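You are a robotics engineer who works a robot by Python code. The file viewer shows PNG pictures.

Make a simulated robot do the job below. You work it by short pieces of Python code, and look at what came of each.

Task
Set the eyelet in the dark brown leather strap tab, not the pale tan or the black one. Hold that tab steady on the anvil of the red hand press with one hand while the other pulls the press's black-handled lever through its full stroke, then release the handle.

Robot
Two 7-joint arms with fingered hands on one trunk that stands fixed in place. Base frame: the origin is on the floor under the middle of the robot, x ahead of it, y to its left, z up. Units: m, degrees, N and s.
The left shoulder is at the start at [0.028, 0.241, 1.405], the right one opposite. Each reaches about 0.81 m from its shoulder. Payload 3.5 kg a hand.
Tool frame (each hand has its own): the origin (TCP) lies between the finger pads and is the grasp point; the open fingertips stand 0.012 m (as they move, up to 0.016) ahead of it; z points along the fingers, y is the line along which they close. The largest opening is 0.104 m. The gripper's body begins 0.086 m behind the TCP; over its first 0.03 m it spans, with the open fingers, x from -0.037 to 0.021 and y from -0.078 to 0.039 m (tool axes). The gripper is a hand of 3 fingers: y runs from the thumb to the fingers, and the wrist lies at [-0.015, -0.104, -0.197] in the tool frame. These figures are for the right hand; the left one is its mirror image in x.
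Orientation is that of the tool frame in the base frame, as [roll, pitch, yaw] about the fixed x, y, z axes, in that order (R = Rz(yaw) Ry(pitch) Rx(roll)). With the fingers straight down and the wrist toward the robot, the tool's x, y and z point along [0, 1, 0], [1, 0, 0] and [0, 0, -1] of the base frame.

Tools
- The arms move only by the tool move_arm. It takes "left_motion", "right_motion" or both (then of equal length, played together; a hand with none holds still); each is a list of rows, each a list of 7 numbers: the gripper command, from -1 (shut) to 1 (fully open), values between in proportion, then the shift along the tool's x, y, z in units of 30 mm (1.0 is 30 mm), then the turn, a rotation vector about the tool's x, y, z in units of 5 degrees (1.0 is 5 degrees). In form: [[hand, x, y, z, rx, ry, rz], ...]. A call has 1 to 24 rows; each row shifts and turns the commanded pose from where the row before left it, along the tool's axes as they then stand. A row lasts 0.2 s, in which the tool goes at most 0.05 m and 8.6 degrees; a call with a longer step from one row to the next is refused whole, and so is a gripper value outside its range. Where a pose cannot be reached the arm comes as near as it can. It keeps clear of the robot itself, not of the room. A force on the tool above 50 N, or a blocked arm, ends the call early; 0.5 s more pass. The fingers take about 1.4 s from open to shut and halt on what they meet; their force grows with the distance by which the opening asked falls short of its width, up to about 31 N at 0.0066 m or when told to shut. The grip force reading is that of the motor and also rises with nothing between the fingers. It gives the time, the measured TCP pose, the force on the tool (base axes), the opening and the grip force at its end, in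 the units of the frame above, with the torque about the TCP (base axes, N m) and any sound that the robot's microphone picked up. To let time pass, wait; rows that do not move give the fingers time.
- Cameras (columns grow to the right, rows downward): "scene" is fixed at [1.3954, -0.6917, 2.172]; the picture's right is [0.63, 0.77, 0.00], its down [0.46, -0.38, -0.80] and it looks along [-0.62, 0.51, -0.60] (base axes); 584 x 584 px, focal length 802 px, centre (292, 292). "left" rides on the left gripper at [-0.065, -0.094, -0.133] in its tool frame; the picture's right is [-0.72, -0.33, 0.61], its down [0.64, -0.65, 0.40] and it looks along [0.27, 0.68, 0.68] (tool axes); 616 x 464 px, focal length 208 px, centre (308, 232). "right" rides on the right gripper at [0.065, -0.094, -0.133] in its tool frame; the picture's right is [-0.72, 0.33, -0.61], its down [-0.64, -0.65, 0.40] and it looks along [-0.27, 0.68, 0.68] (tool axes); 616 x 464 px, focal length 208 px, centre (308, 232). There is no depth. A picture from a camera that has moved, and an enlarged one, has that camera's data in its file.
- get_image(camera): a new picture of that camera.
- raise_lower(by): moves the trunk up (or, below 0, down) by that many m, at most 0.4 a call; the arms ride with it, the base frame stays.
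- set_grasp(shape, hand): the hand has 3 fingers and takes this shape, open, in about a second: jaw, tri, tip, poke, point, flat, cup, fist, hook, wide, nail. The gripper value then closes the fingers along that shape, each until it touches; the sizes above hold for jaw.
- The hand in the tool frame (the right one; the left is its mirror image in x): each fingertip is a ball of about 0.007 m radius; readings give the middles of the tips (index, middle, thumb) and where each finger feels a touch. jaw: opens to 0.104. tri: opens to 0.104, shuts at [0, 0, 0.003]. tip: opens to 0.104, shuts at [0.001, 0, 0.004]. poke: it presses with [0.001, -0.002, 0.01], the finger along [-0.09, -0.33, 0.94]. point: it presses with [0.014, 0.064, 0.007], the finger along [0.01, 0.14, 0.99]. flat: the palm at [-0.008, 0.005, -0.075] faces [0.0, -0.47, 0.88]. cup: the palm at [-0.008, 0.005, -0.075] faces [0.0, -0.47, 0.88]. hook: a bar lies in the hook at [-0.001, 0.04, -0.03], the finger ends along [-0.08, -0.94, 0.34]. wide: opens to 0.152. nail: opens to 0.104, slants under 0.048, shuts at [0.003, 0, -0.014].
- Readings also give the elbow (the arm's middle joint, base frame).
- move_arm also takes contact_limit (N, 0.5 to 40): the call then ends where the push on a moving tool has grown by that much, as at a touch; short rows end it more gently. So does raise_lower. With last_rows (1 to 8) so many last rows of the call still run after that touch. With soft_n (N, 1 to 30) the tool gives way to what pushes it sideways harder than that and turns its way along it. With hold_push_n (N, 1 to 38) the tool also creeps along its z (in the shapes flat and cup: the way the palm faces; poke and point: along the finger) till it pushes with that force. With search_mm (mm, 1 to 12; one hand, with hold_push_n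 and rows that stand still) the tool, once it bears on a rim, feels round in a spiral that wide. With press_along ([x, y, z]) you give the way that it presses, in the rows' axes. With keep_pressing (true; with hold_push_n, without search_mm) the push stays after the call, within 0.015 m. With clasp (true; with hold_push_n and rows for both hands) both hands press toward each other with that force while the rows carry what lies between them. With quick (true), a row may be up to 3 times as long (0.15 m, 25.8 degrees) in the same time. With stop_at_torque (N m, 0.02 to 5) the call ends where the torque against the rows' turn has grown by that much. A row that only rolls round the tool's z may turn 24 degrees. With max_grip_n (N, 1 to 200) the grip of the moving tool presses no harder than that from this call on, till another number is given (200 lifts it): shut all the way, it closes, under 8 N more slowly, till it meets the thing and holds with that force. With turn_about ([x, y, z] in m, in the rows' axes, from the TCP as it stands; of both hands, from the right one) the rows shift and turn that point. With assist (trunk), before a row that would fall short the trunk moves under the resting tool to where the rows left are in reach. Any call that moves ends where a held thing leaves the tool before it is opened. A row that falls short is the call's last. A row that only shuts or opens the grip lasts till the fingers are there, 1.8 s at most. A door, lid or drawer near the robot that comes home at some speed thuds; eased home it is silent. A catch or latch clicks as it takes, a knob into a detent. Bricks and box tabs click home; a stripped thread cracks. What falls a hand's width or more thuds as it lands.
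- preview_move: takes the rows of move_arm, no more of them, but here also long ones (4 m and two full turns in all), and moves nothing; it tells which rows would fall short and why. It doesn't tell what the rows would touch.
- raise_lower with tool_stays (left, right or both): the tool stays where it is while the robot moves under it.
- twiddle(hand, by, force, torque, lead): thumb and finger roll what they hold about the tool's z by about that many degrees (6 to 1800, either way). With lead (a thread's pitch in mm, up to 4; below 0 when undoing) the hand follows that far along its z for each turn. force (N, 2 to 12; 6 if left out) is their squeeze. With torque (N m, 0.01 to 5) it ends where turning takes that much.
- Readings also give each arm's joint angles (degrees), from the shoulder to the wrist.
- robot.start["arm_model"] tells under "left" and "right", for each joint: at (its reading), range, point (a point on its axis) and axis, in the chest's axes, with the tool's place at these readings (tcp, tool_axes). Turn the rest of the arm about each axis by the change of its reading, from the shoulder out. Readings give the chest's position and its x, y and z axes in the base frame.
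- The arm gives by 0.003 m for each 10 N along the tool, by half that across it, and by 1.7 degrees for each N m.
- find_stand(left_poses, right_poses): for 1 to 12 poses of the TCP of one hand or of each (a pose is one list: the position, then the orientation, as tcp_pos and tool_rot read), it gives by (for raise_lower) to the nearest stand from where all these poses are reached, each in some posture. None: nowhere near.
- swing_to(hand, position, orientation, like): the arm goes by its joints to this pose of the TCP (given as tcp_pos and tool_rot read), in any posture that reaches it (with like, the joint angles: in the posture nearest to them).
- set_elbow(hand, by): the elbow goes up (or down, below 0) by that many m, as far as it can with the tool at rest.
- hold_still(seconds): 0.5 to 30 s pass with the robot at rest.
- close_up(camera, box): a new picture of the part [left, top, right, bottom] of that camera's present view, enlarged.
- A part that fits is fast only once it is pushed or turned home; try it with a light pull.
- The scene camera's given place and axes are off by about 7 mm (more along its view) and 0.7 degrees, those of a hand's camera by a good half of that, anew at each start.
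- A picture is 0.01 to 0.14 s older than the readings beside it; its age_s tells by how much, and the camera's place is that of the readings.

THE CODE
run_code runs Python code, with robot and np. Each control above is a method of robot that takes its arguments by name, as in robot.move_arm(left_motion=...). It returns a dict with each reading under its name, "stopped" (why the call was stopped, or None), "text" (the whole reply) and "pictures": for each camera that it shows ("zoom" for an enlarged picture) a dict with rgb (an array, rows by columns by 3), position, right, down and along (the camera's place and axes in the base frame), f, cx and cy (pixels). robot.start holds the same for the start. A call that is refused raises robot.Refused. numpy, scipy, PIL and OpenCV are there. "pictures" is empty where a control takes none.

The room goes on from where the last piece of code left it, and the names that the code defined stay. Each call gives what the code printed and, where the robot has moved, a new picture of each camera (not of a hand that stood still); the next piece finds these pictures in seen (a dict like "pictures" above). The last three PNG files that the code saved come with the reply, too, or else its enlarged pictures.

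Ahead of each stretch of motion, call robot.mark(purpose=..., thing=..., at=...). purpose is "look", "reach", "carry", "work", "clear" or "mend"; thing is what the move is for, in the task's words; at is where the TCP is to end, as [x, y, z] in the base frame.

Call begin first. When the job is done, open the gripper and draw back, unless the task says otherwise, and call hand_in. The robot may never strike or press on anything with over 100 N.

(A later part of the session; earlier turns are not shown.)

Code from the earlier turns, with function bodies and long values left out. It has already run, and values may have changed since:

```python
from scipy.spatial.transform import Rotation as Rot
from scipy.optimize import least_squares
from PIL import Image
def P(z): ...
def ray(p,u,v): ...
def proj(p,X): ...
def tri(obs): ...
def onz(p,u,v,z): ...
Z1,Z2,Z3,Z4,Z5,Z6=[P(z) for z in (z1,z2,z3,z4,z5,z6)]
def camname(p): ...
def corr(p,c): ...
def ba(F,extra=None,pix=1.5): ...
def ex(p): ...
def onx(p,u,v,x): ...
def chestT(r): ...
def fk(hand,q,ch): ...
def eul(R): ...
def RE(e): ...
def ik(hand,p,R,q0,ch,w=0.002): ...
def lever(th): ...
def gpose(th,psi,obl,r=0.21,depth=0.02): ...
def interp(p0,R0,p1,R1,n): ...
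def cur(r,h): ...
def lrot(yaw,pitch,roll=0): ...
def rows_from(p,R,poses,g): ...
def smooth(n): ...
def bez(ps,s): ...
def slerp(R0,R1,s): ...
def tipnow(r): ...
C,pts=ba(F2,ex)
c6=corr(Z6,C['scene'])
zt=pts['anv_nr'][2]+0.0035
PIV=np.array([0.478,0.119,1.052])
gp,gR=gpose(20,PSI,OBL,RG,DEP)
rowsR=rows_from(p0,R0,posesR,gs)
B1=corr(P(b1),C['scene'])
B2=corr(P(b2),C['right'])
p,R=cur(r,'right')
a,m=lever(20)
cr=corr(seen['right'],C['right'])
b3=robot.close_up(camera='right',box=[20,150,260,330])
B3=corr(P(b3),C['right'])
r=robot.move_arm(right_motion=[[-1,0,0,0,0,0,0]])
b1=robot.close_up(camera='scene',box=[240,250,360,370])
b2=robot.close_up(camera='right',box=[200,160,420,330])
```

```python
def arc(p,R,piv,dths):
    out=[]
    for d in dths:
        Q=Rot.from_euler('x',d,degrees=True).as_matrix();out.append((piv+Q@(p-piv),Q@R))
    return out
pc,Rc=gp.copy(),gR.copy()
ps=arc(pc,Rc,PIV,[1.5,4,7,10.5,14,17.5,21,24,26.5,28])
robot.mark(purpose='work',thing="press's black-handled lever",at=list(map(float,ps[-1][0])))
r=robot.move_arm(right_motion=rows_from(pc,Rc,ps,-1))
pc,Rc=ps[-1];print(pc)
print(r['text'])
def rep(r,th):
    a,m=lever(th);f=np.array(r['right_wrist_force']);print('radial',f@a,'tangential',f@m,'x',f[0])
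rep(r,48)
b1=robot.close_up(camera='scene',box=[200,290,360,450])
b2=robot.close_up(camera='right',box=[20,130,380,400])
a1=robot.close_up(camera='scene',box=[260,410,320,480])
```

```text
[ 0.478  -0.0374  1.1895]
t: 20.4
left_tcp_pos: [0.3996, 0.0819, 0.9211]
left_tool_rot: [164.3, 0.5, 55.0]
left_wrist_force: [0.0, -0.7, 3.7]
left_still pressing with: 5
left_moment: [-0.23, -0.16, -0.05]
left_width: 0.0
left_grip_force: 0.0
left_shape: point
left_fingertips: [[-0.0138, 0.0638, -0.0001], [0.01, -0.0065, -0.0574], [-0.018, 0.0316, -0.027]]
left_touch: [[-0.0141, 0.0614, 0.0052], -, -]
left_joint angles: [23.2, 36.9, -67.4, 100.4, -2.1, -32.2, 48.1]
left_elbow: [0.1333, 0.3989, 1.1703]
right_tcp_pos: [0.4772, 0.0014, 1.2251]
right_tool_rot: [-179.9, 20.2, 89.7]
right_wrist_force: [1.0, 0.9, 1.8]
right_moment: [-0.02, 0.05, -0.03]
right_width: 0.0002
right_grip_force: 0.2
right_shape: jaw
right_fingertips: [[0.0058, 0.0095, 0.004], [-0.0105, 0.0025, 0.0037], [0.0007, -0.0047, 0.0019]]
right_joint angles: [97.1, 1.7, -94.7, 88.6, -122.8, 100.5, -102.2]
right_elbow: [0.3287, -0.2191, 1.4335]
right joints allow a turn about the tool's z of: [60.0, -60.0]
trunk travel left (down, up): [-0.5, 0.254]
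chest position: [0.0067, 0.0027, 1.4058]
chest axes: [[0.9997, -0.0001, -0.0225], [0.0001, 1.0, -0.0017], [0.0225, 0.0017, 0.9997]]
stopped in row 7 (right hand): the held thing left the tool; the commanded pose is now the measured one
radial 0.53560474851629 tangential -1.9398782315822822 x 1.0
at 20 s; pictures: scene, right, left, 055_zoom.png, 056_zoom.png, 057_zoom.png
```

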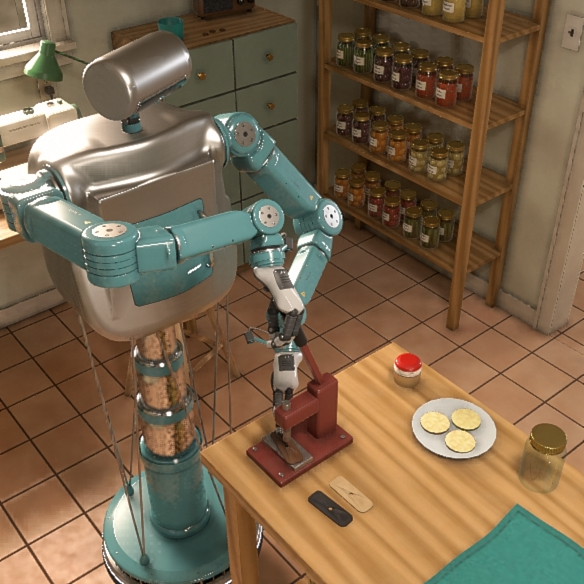

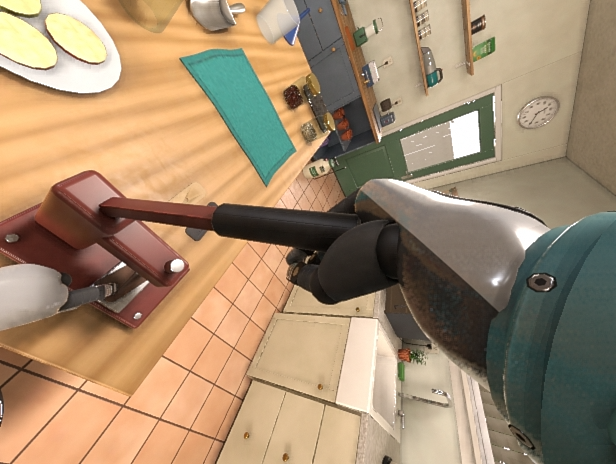

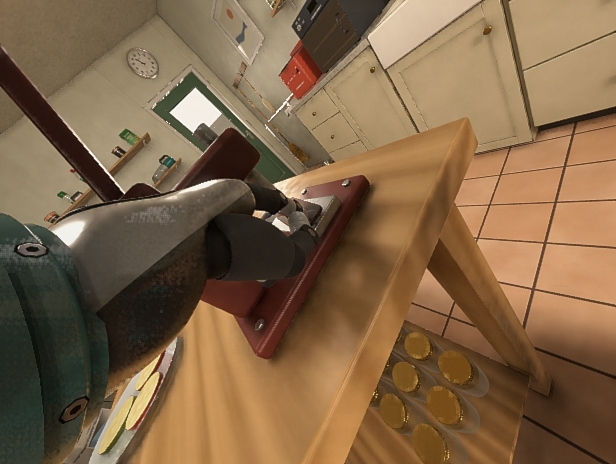

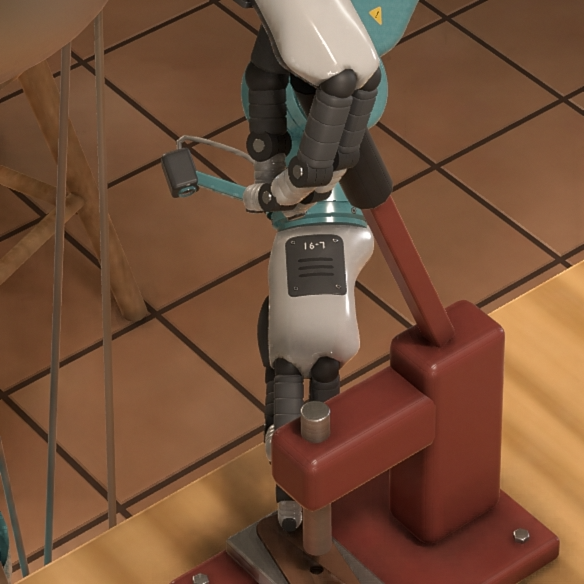

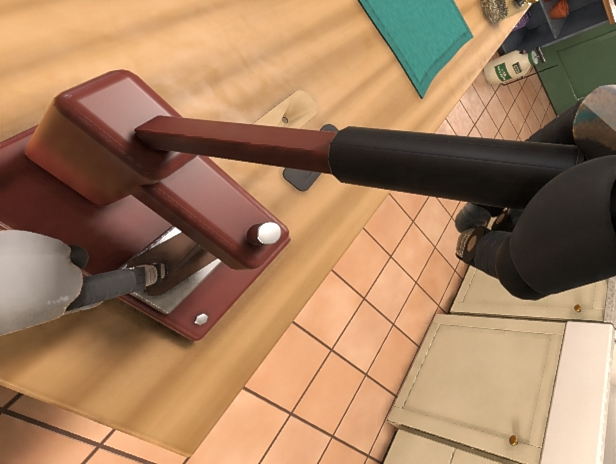

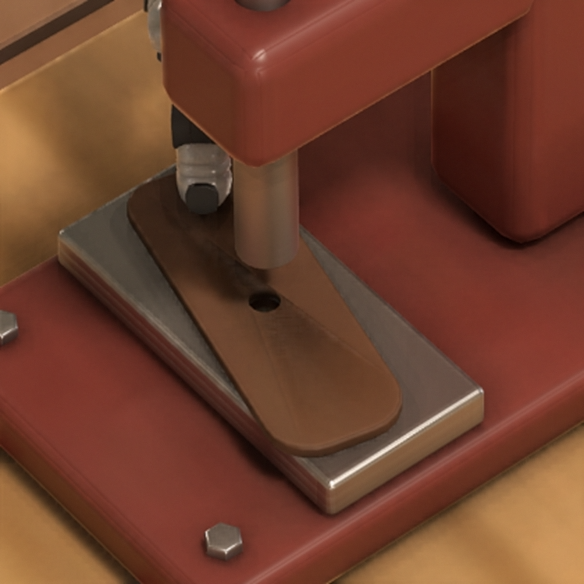

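```python
B1=corr(P(b1),C['scene']);B2=corr(P(b2),C['right'])
print(tri([(B1,370,192),(B2,345,155)]))
for th in (20,22):
    a,m=lever(th);print(th,proj(B1,PIV+a*.15),proj(B2,PIV+a*.15),proj(B2,PIV+a*.253))
p,R=cur(r,'right');a,m=lever(20)
for t in (.15,.2,.253): print(t,R.T@(PIV+a*t-p))
print('hole',onz(c6,264,301,zt))
b4=robot.close_up(camera='scene',box=[245,260,335,350])
b5=robot.close_up(camera='right',box=[260,160,440,310])
for psi,obl,rr,dep in [(90,25,.19,.04),(90,18,.2,.045),(80,20,.2,.045),(80,28,.19,.04),(70,25,.19,.04)]:
    ps=interp(p,R,*gpose(20,psi,obl,rr,dep),5)+[gpose(t,psi,obl,rr,dep) for t in range(27,92,7)]
    q=np.array(r['right_joint angles']);out=[]
    for i,(pp,RR) in enumerate(ps):
        q,e=ik('right',pp,RR,q,chestT(r))
        if i in (4,9,14): out.append((np.round(q).tolist(),round(e,1)))
    print(psi,obl,out,robot.preview_move(right_motion=rows_from(p,R,ps,-1))['text'])
```

```text
(array([0.4768, 0.0677, 1.1903]), [0.0016, 0.0016])
20 [374.4538 188.6313] [350.7993 155.907 ] [591.8562 183.0143]
22 [367.271  195.1691] [355.3608 165.0136] [590.582  201.0508]
0.15 [0.0733 0.0005 0.0073]
0.2 [ 0.041   0.0005 -0.0309]
0.253 [ 0.0068  0.0005 -0.0714]
hole [0.4778 0.0252 0.9345]
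90 25 [([95.0, -20.0, -107.0, 62.0, -124.0, 108.0, -117.0], np.float64(0.0)), ([87.0, 16.0, -101.0, 100.0, -135.0, 86.0, -93.0], np.float64(0.0)), ([65.0, 35.0, -97.0, 100.0, -157.0, 44.0, -79.0], np.float64(0.0))] every row is in reach
right fingertips at the last pose, as now bent (base frame): [[0.488, -0.047, 1.013], [0.482, -0.062, 1.006], [0.474, -0.052, 1.013]]
90 18 [([96.0, -22.0, -110.0, 59.0, -124.0, 110.0, -121.0], np.float64(0.0)), ([88.0, 14.0, -103.0, 99.0, -133.0, 90.0, -95.0], np.float64(0.0)), ([68.0, 34.0, -101.0, 100.0, -155.0, 50.0, -81.0], np.float64(0.0))] every row is in reach
right fingertips at the last pose, as now bent (base frame): [[0.489, -0.06, 1.006], [0.483, -0.076, 1.001], [0.475, -0.065, 1.006]]
80 20 [([98.0, -17.0, -110.0, 73.0, -128.0, 106.0, -118.0], np.float64(0.0)), ([89.0, 16.0, -108.0, 105.0, -143.0, 86.0, -91.0], np.float64(0.0)), ([39.0, 33.0, -64.0, 100.0, -164.0, 51.0, -108.0], np.float64(14.7))] right hand would fall short: row 14, 15 (row 14: joint 5 at its end (1 is at the shoulder); short by 0.007 m and 2.0 degrees; another posture of the arm reaches the last pose; with assist the robot looks for a place from which the rows are in reach)
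right fingertips at the last pose, as now bent (base frame): [[0.496, -0.059, 1.009], [0.491, -0.075, 1.003], [0.482, -0.064, 1.007]]
80 28 [([97.0, -14.0, -107.0, 76.0, -129.0, 103.0, -114.0], np.float64(0.0)), ([87.0, 19.0, -105.0, 107.0, -145.0, 81.0, -89.0], np.float64(0.0)), ([12.0, 11.0, -25.0, 101.0, -164.0, 51.0, -146.0], np.float64(3.2))] right hand would fall short: row 14, 15 (row 14: joint 5 at its end (1 is at the shoulder); short by 0.018 m and 6.0 degrees; another posture of the arm reaches the last pose; with assist the robot looks for a place from which the rows are in reach)
right fingertips at the last pose, as now bent (base frame): [[0.494, -0.046, 1.017], [0.49, -0.061, 1.008], [0.481, -0.051, 1.014]]
70 25 [([99.0, -12.0, -111.0, 84.0, -134.0, 100.0, -114.0], np.float64(0.0)), ([89.0, 19.0, -111.0, 110.0, -156.0, 81.0, -86.0], np.float64(0.0)), ([99.0, 5.0, -147.0, 101.0, -164.0, 56.0, -22.0], np.float64(53.4))] right hand would fall short: row 13, 14, 15 (row 13: joint 3, 5 at its end (1 is at the shoulder); short by 0.02 m and 7.0 degrees; another posture of the arm reaches the last pose; with assist the robot looks for a place from which the rows are in reach)
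right fingertips at the last pose, as now bent (base frame): [[0.501, -0.046, 1.019], [0.498, -0.062, 1.01], [0.488, -0.052, 1.014]]
at 20 s; pictures: scene, 059_zoom.png, 060_zoom.png
```

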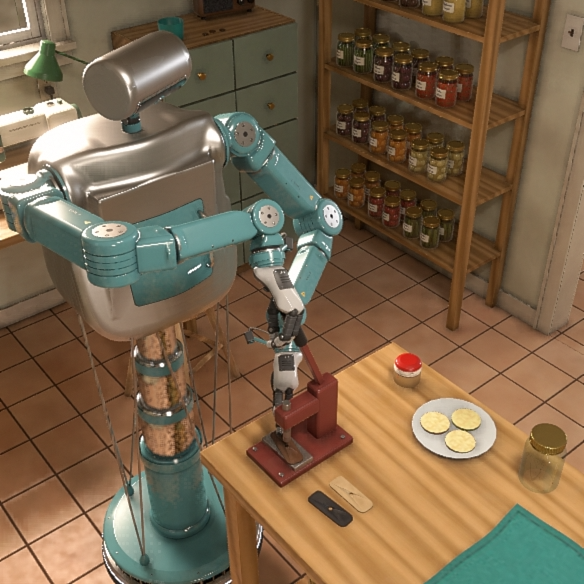

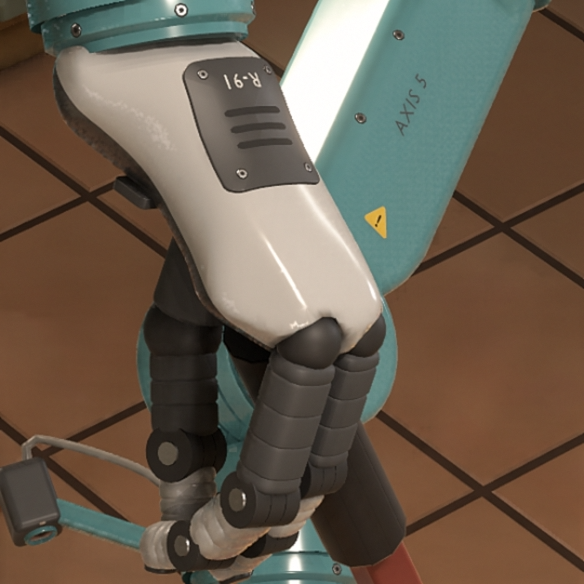

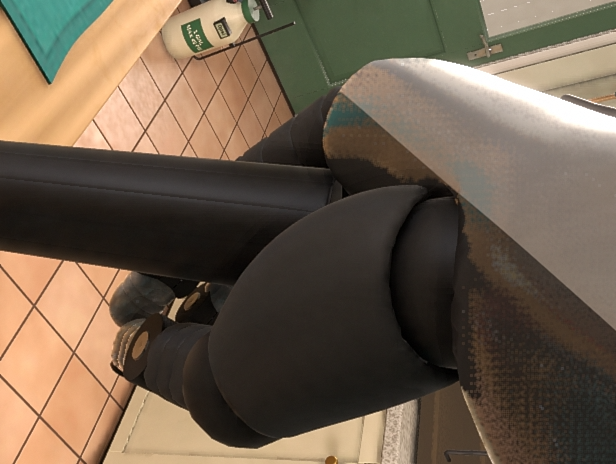

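```python
A=Z6['rgb'][200:300,215:315];B=P(a1)['rgb'][200:300,215:315]
t2=robot.close_up(camera='scene',box=[240,390,340,490])
A2_=Z2['rgb'][40:140,220:320];B2_=P(t2)['rgb'][40:140,220:320]
im=np.vstack([np.hstack([A,B]),np.hstack([A2_,B2_])])
Image.fromarray(im.astype(np.uint8)).resize((800,800),Image.BICUBIC).save('cmp.png')
def edge(img,u0,u1,v0,v1):
    g=img[v0:v1,u0:u1].astype(float).mean((1,2));return np.round(g)
print(edge(Z2['rgb'],266,276,52,64),edge(P(t2)['rgb'],266,276,52,64))
```

```text
[48. 48. 47. 48. 58. 74. 83. 79. 81. 79. 80. 81.] [28. 26. 27. 25. 24. 45. 81. 77. 77. 75. 75. 75.]
at 20 s; pictures: cmp.png
```

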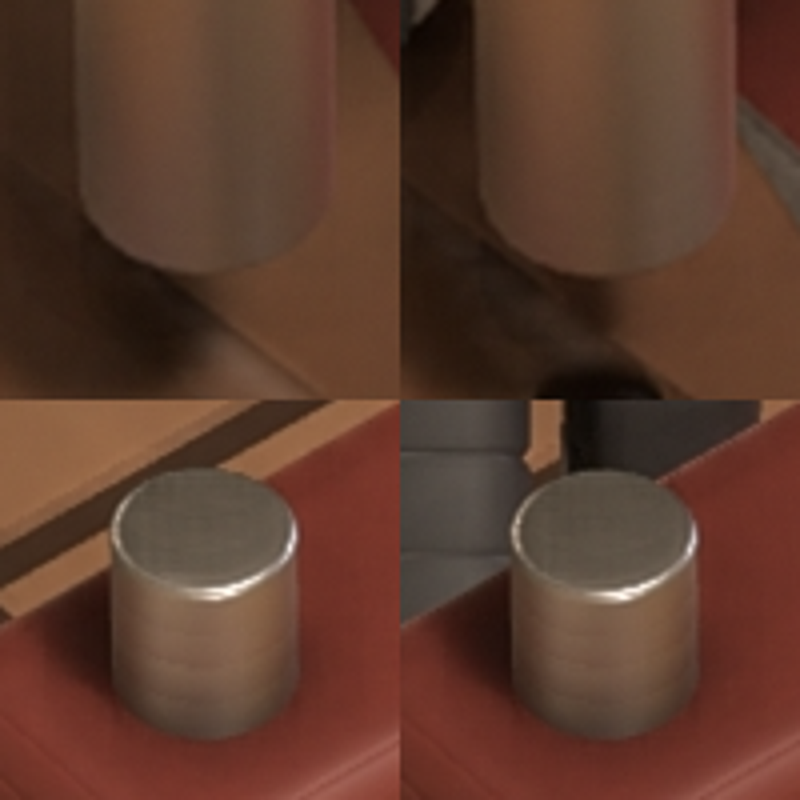

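```python
p,R=cur(r,'right')
wp=[(48.5,.257,.072),(46,.246,.061),(41.5,.229,.049),(35,.211,.042),(29,.197,.040),(24.5,.189,.041),(22,.186,.043)]
ps=[gpose(20,90,o,rr,d) for o,rr,d in wp]
for x in ps: print(x[0])
robot.mark(purpose='mend',thing="press's black-handled lever",at=list(map(float,ps[-1][0])))
r=robot.move_arm(right_motion=rows_from(p,R,ps,-1))
print(r['stopped'],r['right_tcp_pos'],r['right_tool_rot'],r['right_wrist_force'],r['right_joint angles'])
pc,Rc=ps[-1];P0,R00=pc.copy(),Rc.copy()
if r['stopped'] is None and np.linalg.norm(r['right_wrist_force'])<6:
    ps=arc(P0,R00,PIV,np.arange(1.5,13.6,1.5))
    robot.mark(purpose='work',thing="press's black-handled lever",at=list(map(float,ps[-1][0])))
    r=robot.move_arm(right_motion=rows_from(pc,Rc,ps,-1),contact_limit=25)
    pc,Rc=ps[-1];print(pc)
    print(r['text']);rep(r,30)
b1=robot.close_up(camera='scene',box=[200,290,360,450])
b2=robot.close_up(camera='right',box=[20,130,380,400])
a1=robot.close_up(camera='scene',box=[260,410,320,480])
```

```text
[0.478  0.0047 1.2265]
[0.478  0.0101 1.2274]
[0.478  0.0173 1.2241]
[0.478  0.0227 1.2159]
[0.478  0.0254 1.2069]
[0.478  0.0251 1.2009]
[0.478  0.0234 1.198 ]
None [0.4778, 0.0221, 1.1986] [179.5, 47.7, 89.8] [-3.9, -3.3, 1.1] [88.6, -20.7, -101.8, 59.9, -135.1, 111.9, -121.8]
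[ 0.478  -0.008   1.1717]
t: 24.6
left_tcp_pos: [0.4017, 0.0807, 0.9228]
left_tool_rot: [164.4, 0.5, 54.8]
left_wrist_force: [-1.0, -0.8, 4.8]
left_still pressing with: 5
left_moment: [-0.29, -0.29, -0.1]
left_width: 0.0
left_grip_force: 0.0
left_shape: point
left_fingertips: [[-0.0127, 0.063, -0.0001], [0.01, -0.0065, -0.0574], [-0.018, 0.0316, -0.027]]
left_touch: [[-0.0129, 0.0615, 0.0053], -, -]
left_joint angles: [22.8, 36.6, -67.2, 99.6, -2.4, -31.3, 47.9]
left_elbow: [0.13, 0.4, 1.1733]
right_tcp_pos: [0.4794, -0.0083, 1.1708]
right_tool_rot: [179.8, 34.6, 90.2]
right_wrist_force: [2.1, 1.9, 0.8]
right_moment: [-0.07, 0.14, -0.07]
right_width: 0.0002
right_grip_force: 30.8
right_shape: jaw
right_fingertips: [[0.006, 0.0045, 0.0038], [-0.0104, 0.0002, 0.0016], [-0.0005, 0.0025, 0.0001]]
right_joint angles: [86.7, -5.9, -97.8, 79.1, -135.2, 107.8, -110.6]
right_elbow: [0.325, -0.1814, 1.3844]
right joints allow a turn about the tool's z of: [40.0, -60.0]
trunk travel left (down, up): [-0.5, 0.254]
chest position: [0.0074, -0.0007, 1.4106]
chest axes: [[0.9998, 0.0, -0.0216], [0.0, 1.0, 0.0], [0.0216, 0.0, 0.9998]]
radial -0.25717967697244887 tangential -2.0454482671904337 x 2.1
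at 25 s; pictures: scene, right, 070_zoom.png, 071_zoom.png, 072_zoom.png
```

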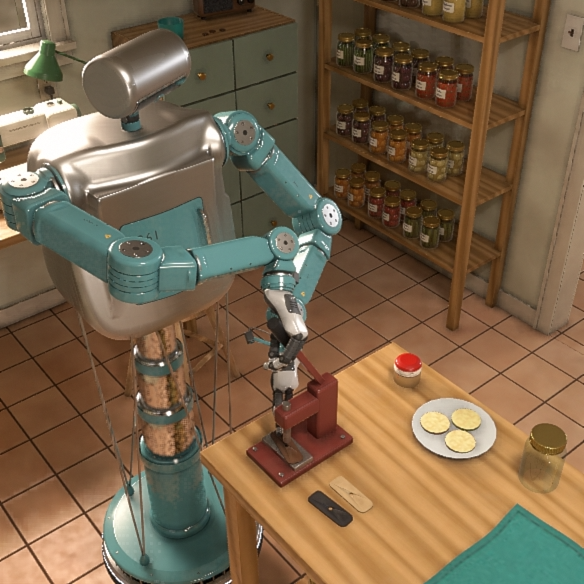

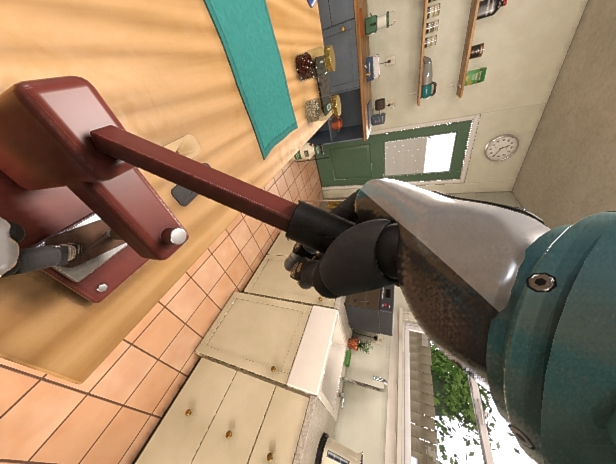

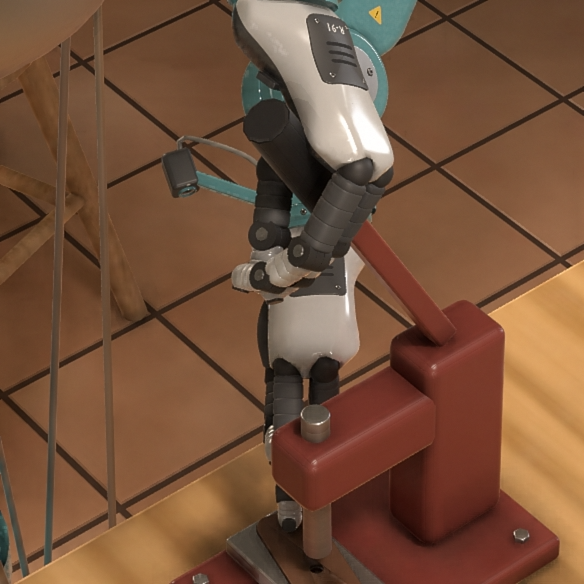

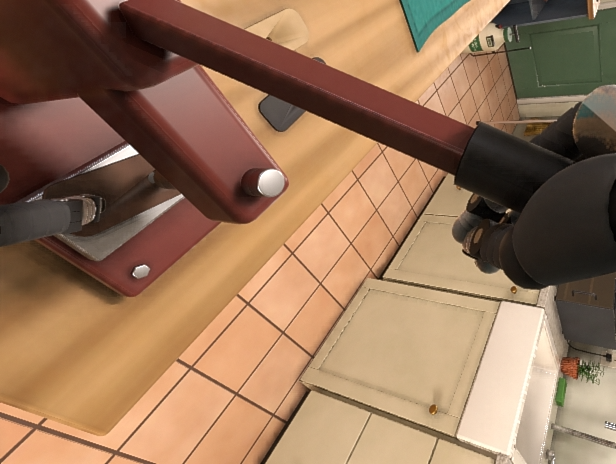

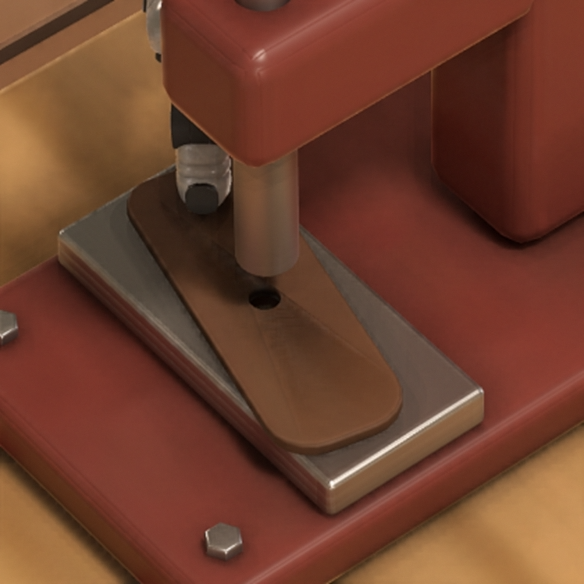

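```python
B1=corr(P(b1),C['scene']);B2=corr(P(b2),C['right'])
top=onx(B1,267,120,.478);print(top,np.degrees(np.arctan2(PIV[1]-top[1],top[2]-PIV[2])),np.linalg.norm(top-PIV))
print('ram top',onx(B1,315,414,.4783),'bottom',onx(c6,266,260.5,.4782))
print('hole',onz(c6,264,298,zt))
g=onx(B2,482,160,.478);print(g,np.degrees(np.arctan2(PIV[1]-g[1],g[2]-PIV[2])),np.linalg.norm(g-PIV))
print(robot.preview_move(right_motion=rows_from(pc,Rc,arc(P0,R00,PIV,np.arange(18,76,4)),-1))['text'])
```

```text
[ 0.478  -0.0017  1.2734] 28.606222675186707 0.2521637742926303
ram top [0.4783 0.0256 1.0564] bottom [0.4782 0.0257 0.9488]
hole [0.477  0.0258 0.9345]
[0.478  0.0481 1.1896] 27.243547037013684 0.1548060054080943
every row is in reach
right fingertips at the last pose, as now bent (base frame): [[0.485, -0.04, 0.998], [0.48, -0.056, 0.992], [0.483, -0.048, 0.999]]
at 25 s; pictures: scene
```

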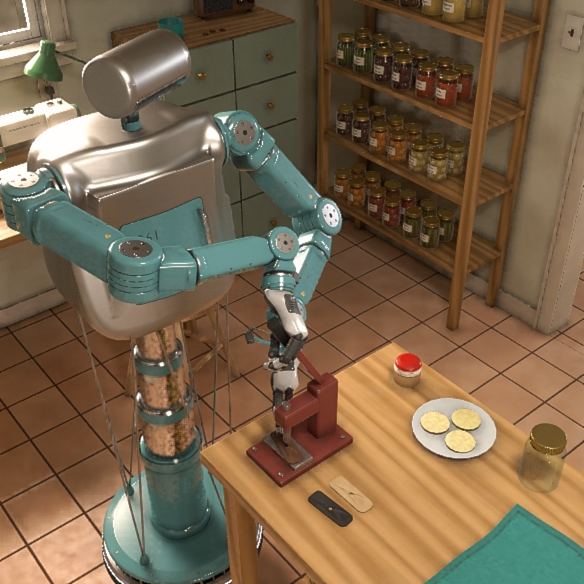

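```python
ps=arc(P0,R00,PIV,[15,17.5,20.5,23.5,26.5,29.5,32.5,35.5,38,40,41])
robot.mark(purpose='work',thing="press's black-handled lever",at=list(map(float,ps[-1][0])))
r=robot.move_arm(right_motion=rows_from(pc,Rc,ps,-1))
pc,Rc=ps[-1];print(pc)
print(r['text']);rep(r,56)
b1=robot.close_up(camera='scene',box=[200,320,360,480])
b2=robot.close_up(camera='right',box=[20,130,380,400])
a1=robot.close_up(camera='scene',box=[260,410,320,480])
```

```text
[ 0.478  -0.0489  1.0995]
t: 27.1
left_tcp_pos: [0.402, 0.0808, 0.9229]
left_tool_rot: [164.4, 0.5, 54.8]
left_wrist_force: [-1.2, 0.1, 6.1]
left_still pressing with: 5
left_moment: [-0.21, -0.24, -0.01]
left_width: 0.096
left_grip_force: 0.1
left_shape: point
left_fingertips: [[-0.014, 0.0614, 0.0003], [0.01, -0.0065, -0.0574], [-0.018, 0.0316, -0.027]]
left_touch: [[-0.0121, 0.0606, 0.0054], -, -]
left_joint angles: [23.1, 36.9, -67.3, 100.6, -1.9, -32.1, 47.8]
left_elbow: [0.1368, 0.4006, 1.1731]
right_tcp_pos: [0.4798, -0.0488, 1.0988]
right_tool_rot: [-179.9, 6.9, 90.5]
right_wrist_force: [2.4, 2.5, 0.1]
right_moment: [-0.15, 0.19, 0.04]
right_width: 0.0002
right_grip_force: 30.7
right_shape: jaw
right_fingertips: [[0.006, 0.0045, 0.0038], [-0.0104, 0.0002, 0.0016], [-0.0005, 0.0025, 0.0001]]
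right_joint angles: [80.2, 18.8, -97.2, 100.7, -140.1, 84.6, -94.5]
right_elbow: [0.3177, -0.3139, 1.343]
right joints allow a turn about the tool's z of: [110.0, -60.0]
trunk travel left (down, up): [-0.5, 0.254]
chest position: [0.0082, 0.0005, 1.4045]
chest axes: [[0.9997, 0.0, -0.0228], [0.0, 1.0, 0.0], [0.0228, 0.0, 0.9997]]
radial -2.0166746410405296 tangential -1.4808860159323711 x 2.4
at 27 s; pictures: scene, right, left, 077_zoom.png, 078_zoom.png, 079_zoom.png
```

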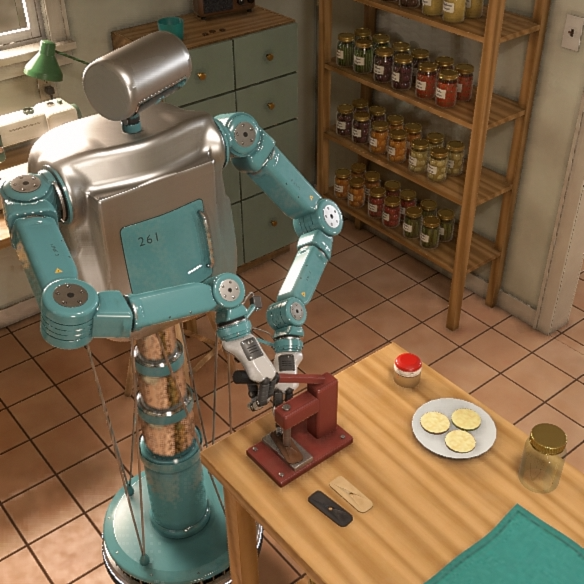

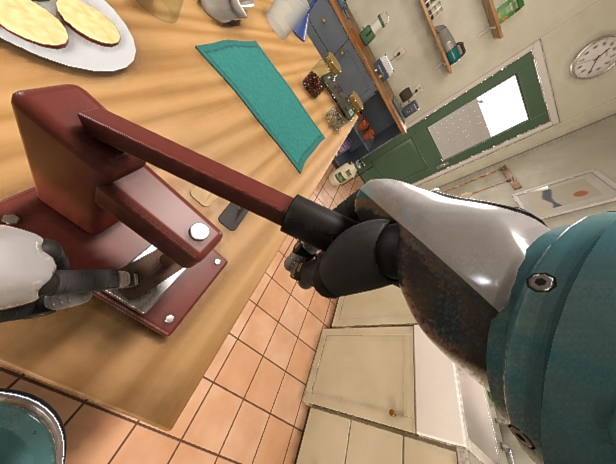

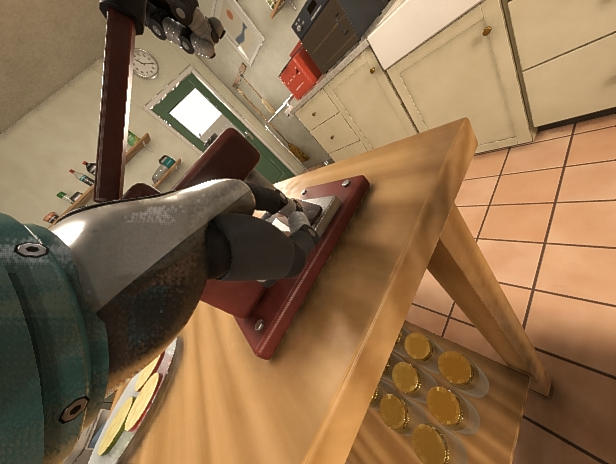

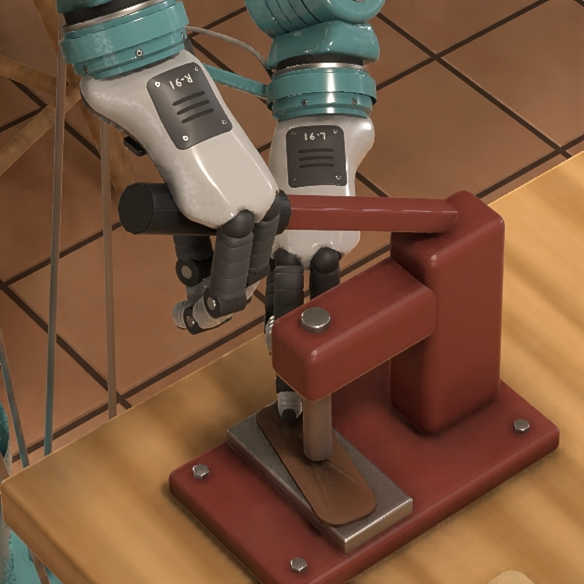

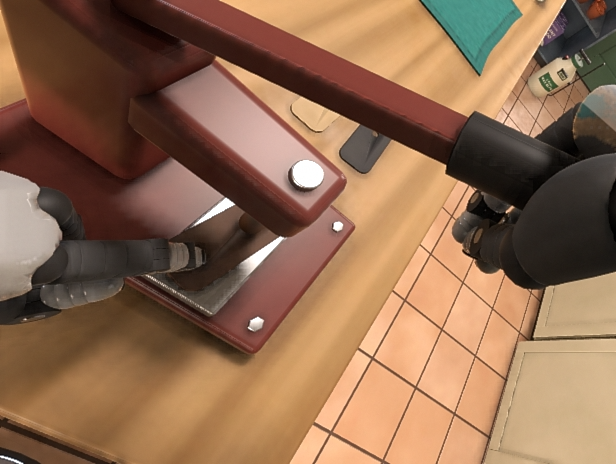

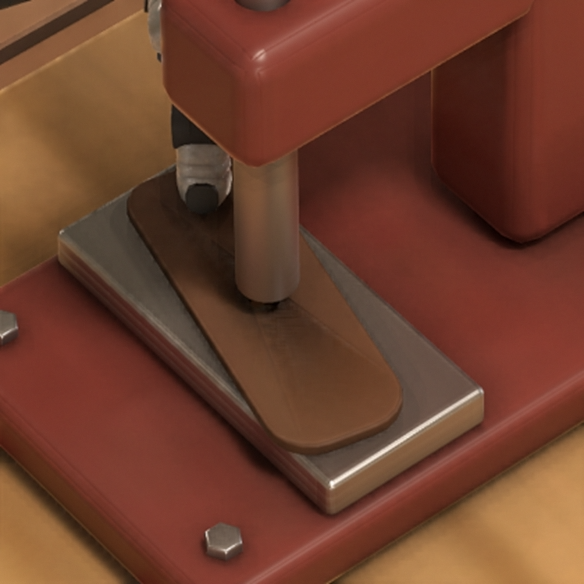

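```python
B1=corr(P(b1),C['scene'])
top=onx(B1,135,208,.478);print(top,np.degrees(np.arctan2(PIV[1]-top[1],top[2]-PIV[2])),np.linalg.norm(top-PIV))
print('ram bottom',onx(c6,266,286.5,.4782))
ps=arc(P0,R00,PIV,np.arange(42.5,70,1.5))
robot.mark(purpose='work',thing="press's black-handled lever",at=list(map(float,arc(P0,R00,PIV,[58])[0][0])))
r=robot.move_arm(right_motion=rows_from(pc,Rc,ps,-1),contact_limit=22)
print(r['text'])
def handang(r): 
    p,R=cur(r,'right');return np.degrees(Rot.from_matrix(R@R00.T).as_rotvec()[0])
print(handang(r));rep(r,15+handang(r))
b1=robot.close_up(camera='scene',box=[200,330,360,490])
b2=robot.close_up(camera='right',box=[20,130,380,400])
a1=robot.close_up(camera='scene',box=[260,410,320,480])
```

```text
[ 0.478  -0.0873  1.191 ] 56.03132240544863 0.2487272863400314
ram bottom [0.4782 0.0256 0.9397]
t: 31.0
left_tcp_pos: [0.4013, 0.0805, 0.9221]
left_tool_rot: [164.6, 0.3, 54.9]
left_wrist_force: [0.2, -1.0, 4.5]
left_still pressing with: 5
left_moment: [-0.15, -0.16, -0.03]
left_width: 0.096
left_grip_force: 0.1
left_shape: point
left_fingertips: [[-0.0133, 0.0625, 0.0008], [0.01, -0.0065, -0.0574], [-0.018, 0.0316, -0.027]]
left_touch: [[-0.0123, 0.0614, 0.0039], -, -]
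left_joint angles: [23.2, 36.9, -67.3, 100.5, -1.8, -32.2, 47.8]
left_elbow: [0.1368, 0.4006, 1.1731]
right_tcp_pos: [0.4822, -0.0503, 1.0451]
right_tool_rot: [179.2, -14.0, 91.3]
right_wrist_force: [0.9, 0.8, 4.5]
right_moment: [-0.3, 0.01, 0.09]
right_width: 0.0002
right_grip_force: 31.5
right_shape: jaw
right_fingertips: [[0.007, 0.0058, 0.0039], [-0.0109, -0.0009, 0.0025], [-0.0002, 0.0031, 0.0008]]
right_touch: [-, -, [0.0047, -0.014, -0.0635]]
right_joint angles: [69.0, 30.6, -95.5, 102.1, -151.0, 59.4, -87.1]
right_elbow: [0.281, -0.3687, 1.2966]
right joints allow a turn about the tool's z of: [130.0, -110.0]
trunk travel left (down, up): [-0.5, 0.254]
chest position: [0.0071, 0.0003, 1.4047]
chest axes: [[0.9998, 0.0, -0.0221], [0.0, 1.0, -0.0002], [0.0221, 0.0002, 0.9998]]
stopped in row 17 (right hand): the force on the tool changed by as much as was asked; the commanded pose now lies on the row's line, as far along as the tool got
62.00581393380158
radial 0.23232050846682684 tangential -4.564649732602241 x 0.9
at 31 s; pictures: scene, right, 082_zoom.png, 083_zoom.png, 084_zoom.png
```

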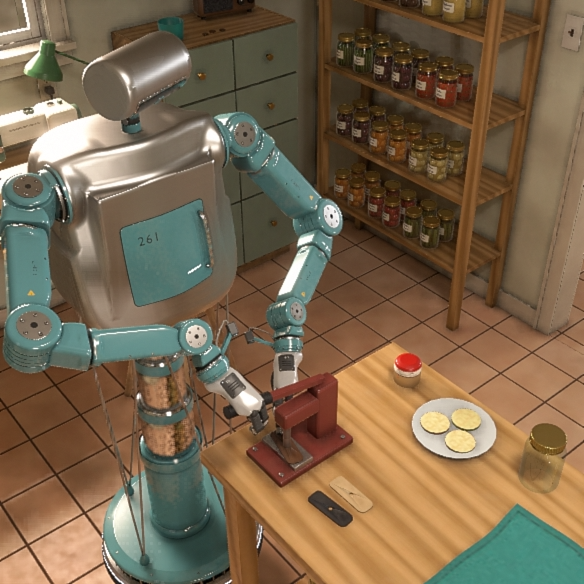

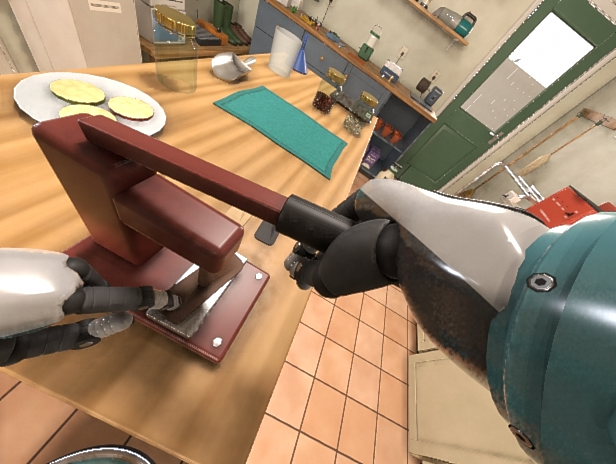

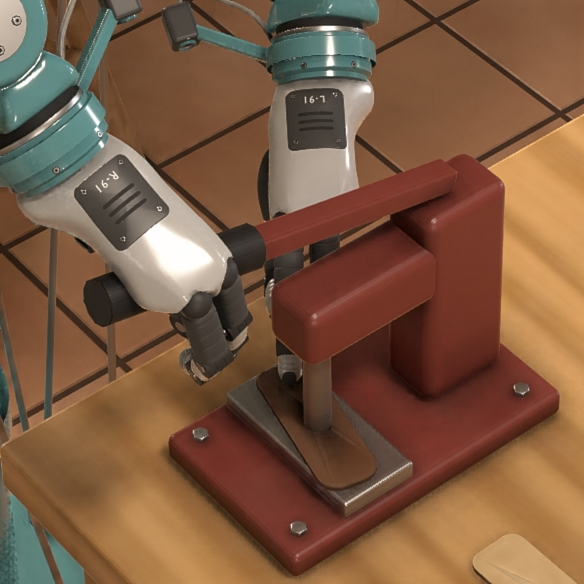

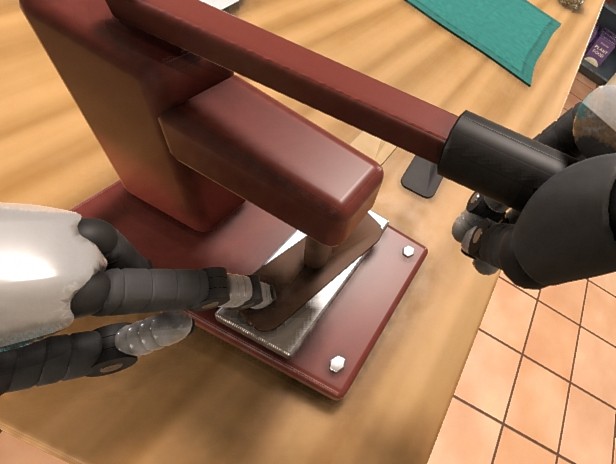

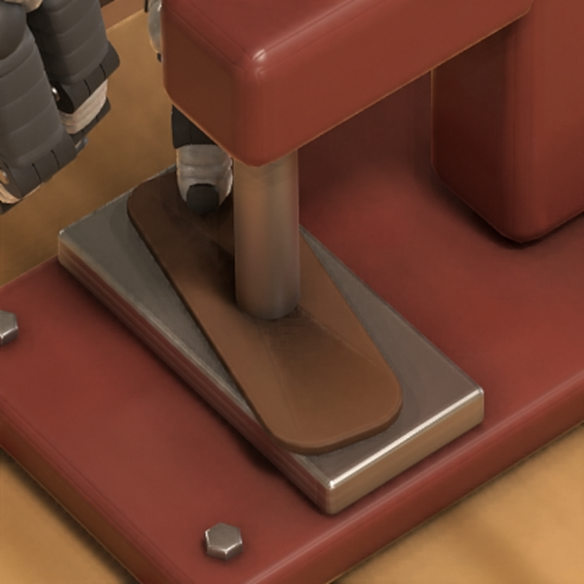

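```python
B1=corr(P(b1),C['scene']);b1_prev=b1;a1_prev=a1
top=onx(B1,97,302,.478);print(top,np.degrees(np.arctan2(PIV[1]-top[1],top[2]-PIV[2])),np.linalg.norm(top-PIV))
print('ram bottom',onx(c6,267,303,.4782))
p,R=cur(r,'right')
ps=arc(p,R,PIV,[.6,1.2,1.8,2.3,2.7,3.0,3.0,3.0])
robot.mark(purpose='work',thing="press's black-handled lever",at=list(map(float,ps[-1][0])))
r=robot.move_arm(right_motion=rows_from(p,R,ps,-1))
print(r['text'])
print(handang(r));rep(r,15+handang(r))
b1=robot.close_up(camera='scene',box=[200,330,360,490])
b2=robot.close_up(camera='right',box=[20,130,380,400])
a1=robot.close_up(camera='scene',box=[260,410,320,480])
```

```text
[ 0.478  -0.1153  1.1182] 74.21542220773783 0.2434502340652576
ram bottom [0.4782 0.0258 0.9336]
t: 33.4
left_tcp_pos: [0.4012, 0.0806, 0.922]
left_tool_rot: [164.5, 0.3, 54.9]
left_wrist_force: [-0.7, -0.1, 4.5]
left_mean force: [0.09, -0.37, 4.8]
left_still pressing with: 5
left_moment: [-0.21, -0.21, -0.01]
left_width: 0.096
left_grip_force: 0.0
left_shape: point
left_fingertips: [[-0.0138, 0.063, -0.0005], [0.01, -0.0065, -0.0574], [-0.018, 0.0316, -0.027]]
left_touch: [[-0.0139, 0.0617, 0.0035], -, -]
left_joint angles: [23.2, 36.8, -67.3, 100.3, -1.9, -32.1, 47.8]
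left_elbow: [0.133, 0.3973, 1.1707]
right_tcp_pos: [0.4834, -0.048, 1.044]
right_tool_rot: [178.5, -16.6, 91.6]
right_wrist_force: [-1.7, 3.5, 19.6]
right_mean force: [-1.34, 3.21, 20.38]
right_moment: [-1.14, 0.02, 0.07]
right_width: 0.0002
right_grip_force: 31.7
right_shape: jaw
right_fingertips: [[0.007, 0.0058, 0.0039], [-0.0109, -0.0009, 0.0025], [-0.0006, 0.0024, -0.0002]]
right_touch: [-, -, [0.0055, -0.0141, -0.0636]]
right_joint angles: [67.8, 31.4, -94.9, 102.0, -152.6, 56.7, -86.0]
right_elbow: [0.2769, -0.376, 1.2953]
right joints allow a turn about the tool's z of: [140.0, -110.0]
trunk travel left (down, up): [-0.5, 0.254]
chest position: [0.0057, 0.0021, 1.4063]
chest axes: [[0.9998, 0.0, -0.0213], [0.0, 1.0, -0.0006], [0.0213, 0.0006, 0.9998]]
64.614182063978
radial 0.09074694418447773 tangential -19.909840908257433 x -1.7
at 34 s; pictures: scene, 087_zoom.png, 088_zoom.png, 089_zoom.png
```

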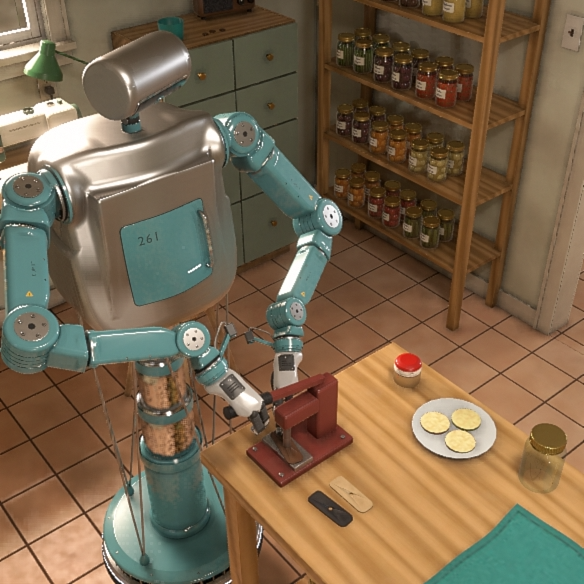

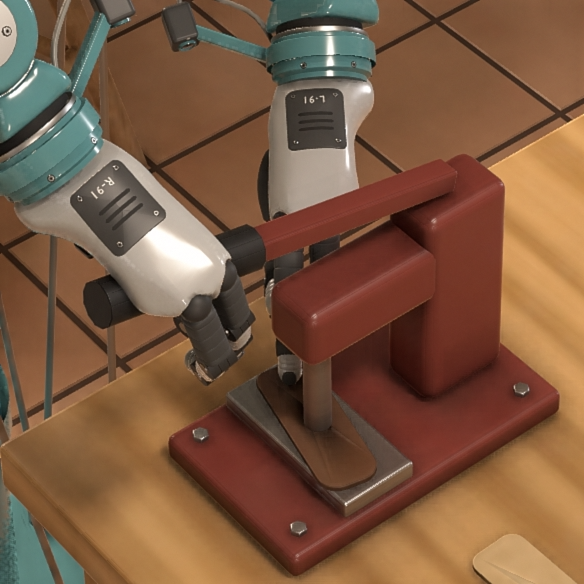

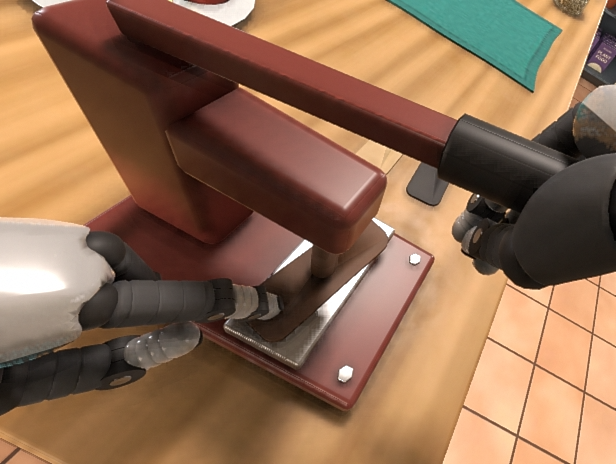

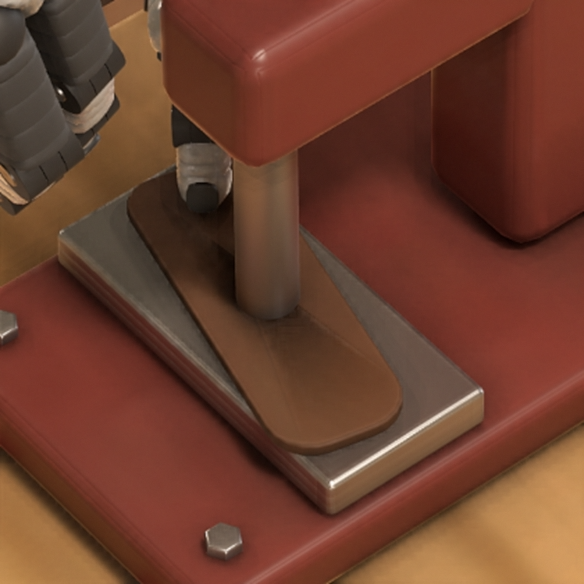

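```python
b1_20=b1
ps2=arc(*ps[-1],PIV,[.6,1.2,1.8,2.2,2.5,2.5,2.5])
robot.mark(purpose='work',thing="press's black-handled lever",at=list(map(float,ps2[-1][0])))
r=robot.move_arm(right_motion=rows_from(*ps[-1],ps2,-1))
print(r['text'])
print(handang(r));rep(r,76)
b1=robot.close_up(camera='scene',box=[200,330,360,490])
a1=robot.close_up(camera='scene',box=[260,410,320,480])
im=np.hstack([P(b)['rgb'][265:345,70:150] for b in (b1_prev,b1_20,b1)])
Image.fromarray(im.astype(np.uint8)).resize((1200,400),Image.BICUBIC).save('cmp.png')
im=np.hstack([P(b)['rgb'][240:340,215:315] for b in (a1_prev,a1)])
Image.fromarray(im.astype(np.uint8)).resize((800,400),Image.BICUBIC).save('cmp2.png')
Q=np.array([(0.0322,1.2899),(-0.0017,1.2734),(-0.0873,1.191),(-0.1153,1.1182)])
s=least_squares(lambda x:np.linalg.norm(Q-x[:2],axis=1)-x[2],[.119,1.05,.25]);print(s.x,s.fun,np.degrees(np.arctan2(s.x[0]-Q[:,0],Q[:,1]-s.x[1])))
```

```text
t: 35.3
left_tcp_pos: [0.3998, 0.0806, 0.9215]
left_tool_rot: [164.4, 0.2, 55.1]
left_wrist_force: [1.6, -1.2, 2.6]
left_mean force: [0.99, -0.5, 4.46]
left_still pressing with: 5
left_moment: [-0.17, -0.13, 0.01]
left_width: 0.0
left_grip_force: 0.1
left_shape: point
left_fingertips: [[-0.0138, 0.063, -0.0005], [0.01, -0.0065, -0.0574], [-0.018, 0.0316, -0.027]]
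left_touch: [[-0.0141, 0.0625, 0.0067], -, -]
left_joint angles: [23.2, 36.8, -67.3, 100.2, -1.9, -32.1, 47.8]
left_elbow: [0.133, 0.3973, 1.1707]
right_tcp_pos: [0.4838, -0.0466, 1.0435]
right_tool_rot: [177.9, -17.8, 92.0]
right_wrist_force: [-3.5, 3.8, 32.9]
right_mean force: [-3.23, 3.8, 32.47]
right_moment: [-1.73, -0.16, 0.07]
right_width: 0.0002
right_grip_force: 31.2
right_shape: jaw
right_fingertips: [[0.007, 0.0058, 0.0039], [-0.0109, -0.0009, 0.0025], [-0.0006, 0.0024, -0.0002]]
right_touch: [-, -, [0.0061, -0.0138, -0.0633]]
right_joint angles: [67.1, 31.9, -94.5, 101.7, -153.4, 54.9, -85.7]
right_elbow: [0.2741, -0.3742, 1.2911]
right joints allow a turn about the tool's z of: [140.0, -120.0]
trunk travel left (down, up): [-0.5, 0.254]
chest position: [0.0045, 0.0013, 1.4054]
chest axes: [[0.9998, 0.0, -0.0204], [0.0, 1.0, -0.0008], [0.0204, 0.0008, 0.9998]]
65.82468967334474
radial 4.27210660538028 tangential -32.84203259775902 x -3.5
[0.1126 1.0711 0.2328] [ 0.0003 -0.0005  0.0003 -0.0001] [20.1672 29.4581 59.0396 78.3211]
at 36 s; pictures: scene, cmp.png, cmp2.png
```

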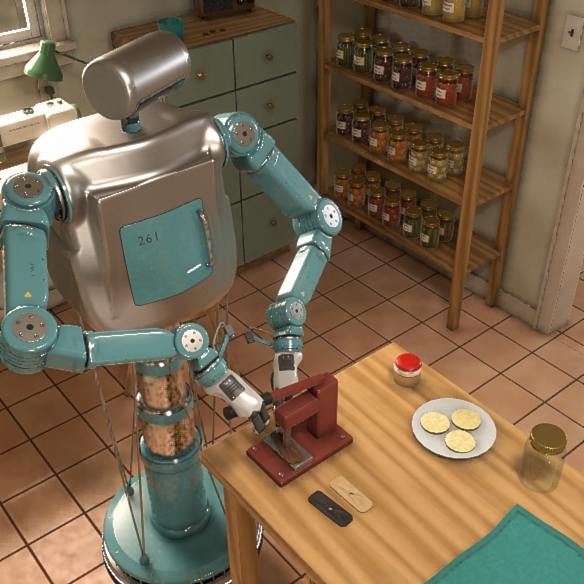

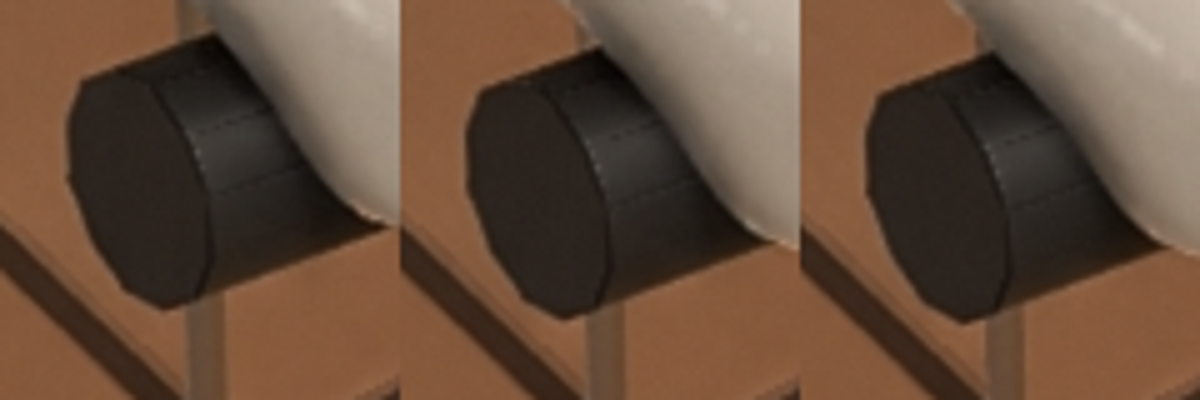

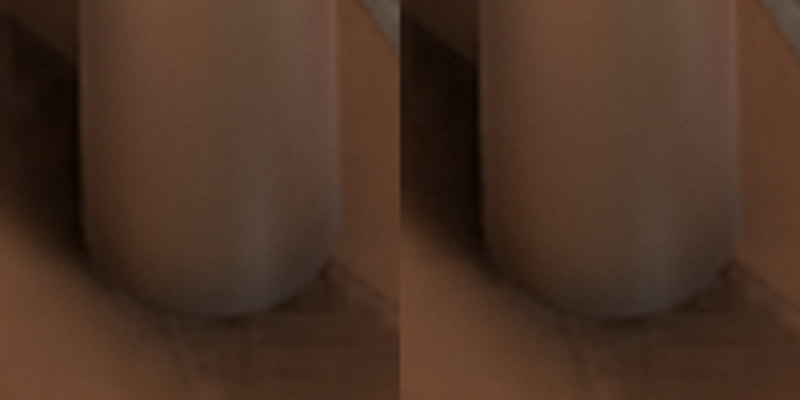

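```python
pc,Rc=ps2[-1]
angs=67.5+(4.5-67.5)*smooth(17)
ps=arc(P0,R00,PIV,angs)
gs=[-1]*13+[-0.6,-0.2,0.2,0.5]
robot.mark(purpose='work',thing="press's black-handled lever",at=list(map(float,ps[-1][0])))
r=robot.move_arm(right_motion=rows_from(pc,Rc,ps,gs))
print(r['text'])
b1=robot.close_up(camera='scene',box=[220,260,380,420])
b2=robot.close_up(camera='right',box=[20,130,380,400])
a1=robot.close_up(camera='scene',box=[260,410,320,480])
```

```text
t: 39.5
left_tcp_pos: [0.4001, 0.0809, 0.9218]
left_tool_rot: [164.5, 0.3, 55.0]
left_wrist_force: [0.4, -0.7, 5.1]
left_still pressing with: 5
left_moment: [-0.21, -0.21, -0.02]
left_width: 0.096
left_grip_force: 0.0
left_shape: point
left_fingertips: [[-0.0138, 0.063, -0.0005], [0.01, -0.0065, -0.0574], [-0.018, 0.0316, -0.027]]
left_touch: [[-0.0139, 0.0623, 0.004], -, -]
left_joint angles: [22.8, 36.5, -67.1, 99.6, -2.3, -31.5, 47.8]
left_elbow: [0.1337, 0.4016, 1.1744]
right_tcp_pos: [0.4791, 0.0097, 1.1884]
right_tool_rot: [-179.6, 43.0, 89.8]
right_wrist_force: [0.8, 1.4, -0.2]
right_moment: [-0.05, 0.09, -0.03]
right_width: 0.043
right_grip_force: 0.0
right_shape: jaw
right_fingertips: [[0.006, 0.0318, 0.0042], [-0.0114, 0.0315, 0.0046], [-0.0007, -0.0312, 0.0033]]
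right_joint angles: [90.1, -15.5, -102.3, 66.9, -131.1, 109.6, -116.0]
right_elbow: [0.3119, -0.1331, 1.3982]
right joints allow a turn about the tool's z of: [20.0, -50.0]
trunk travel left (down, up): [-0.5, 0.254]
chest position: [0.0077, 0.0001, 1.409]
chest axes: [[0.9998, 0.0, -0.0217], [0.0, 1.0, -0.0001], [0.0217, 0.0001, 0.9998]]
at 40 s; pictures: scene, right, left, 096_zoom.png, 097_zoom.png, 098_zoom.png
```

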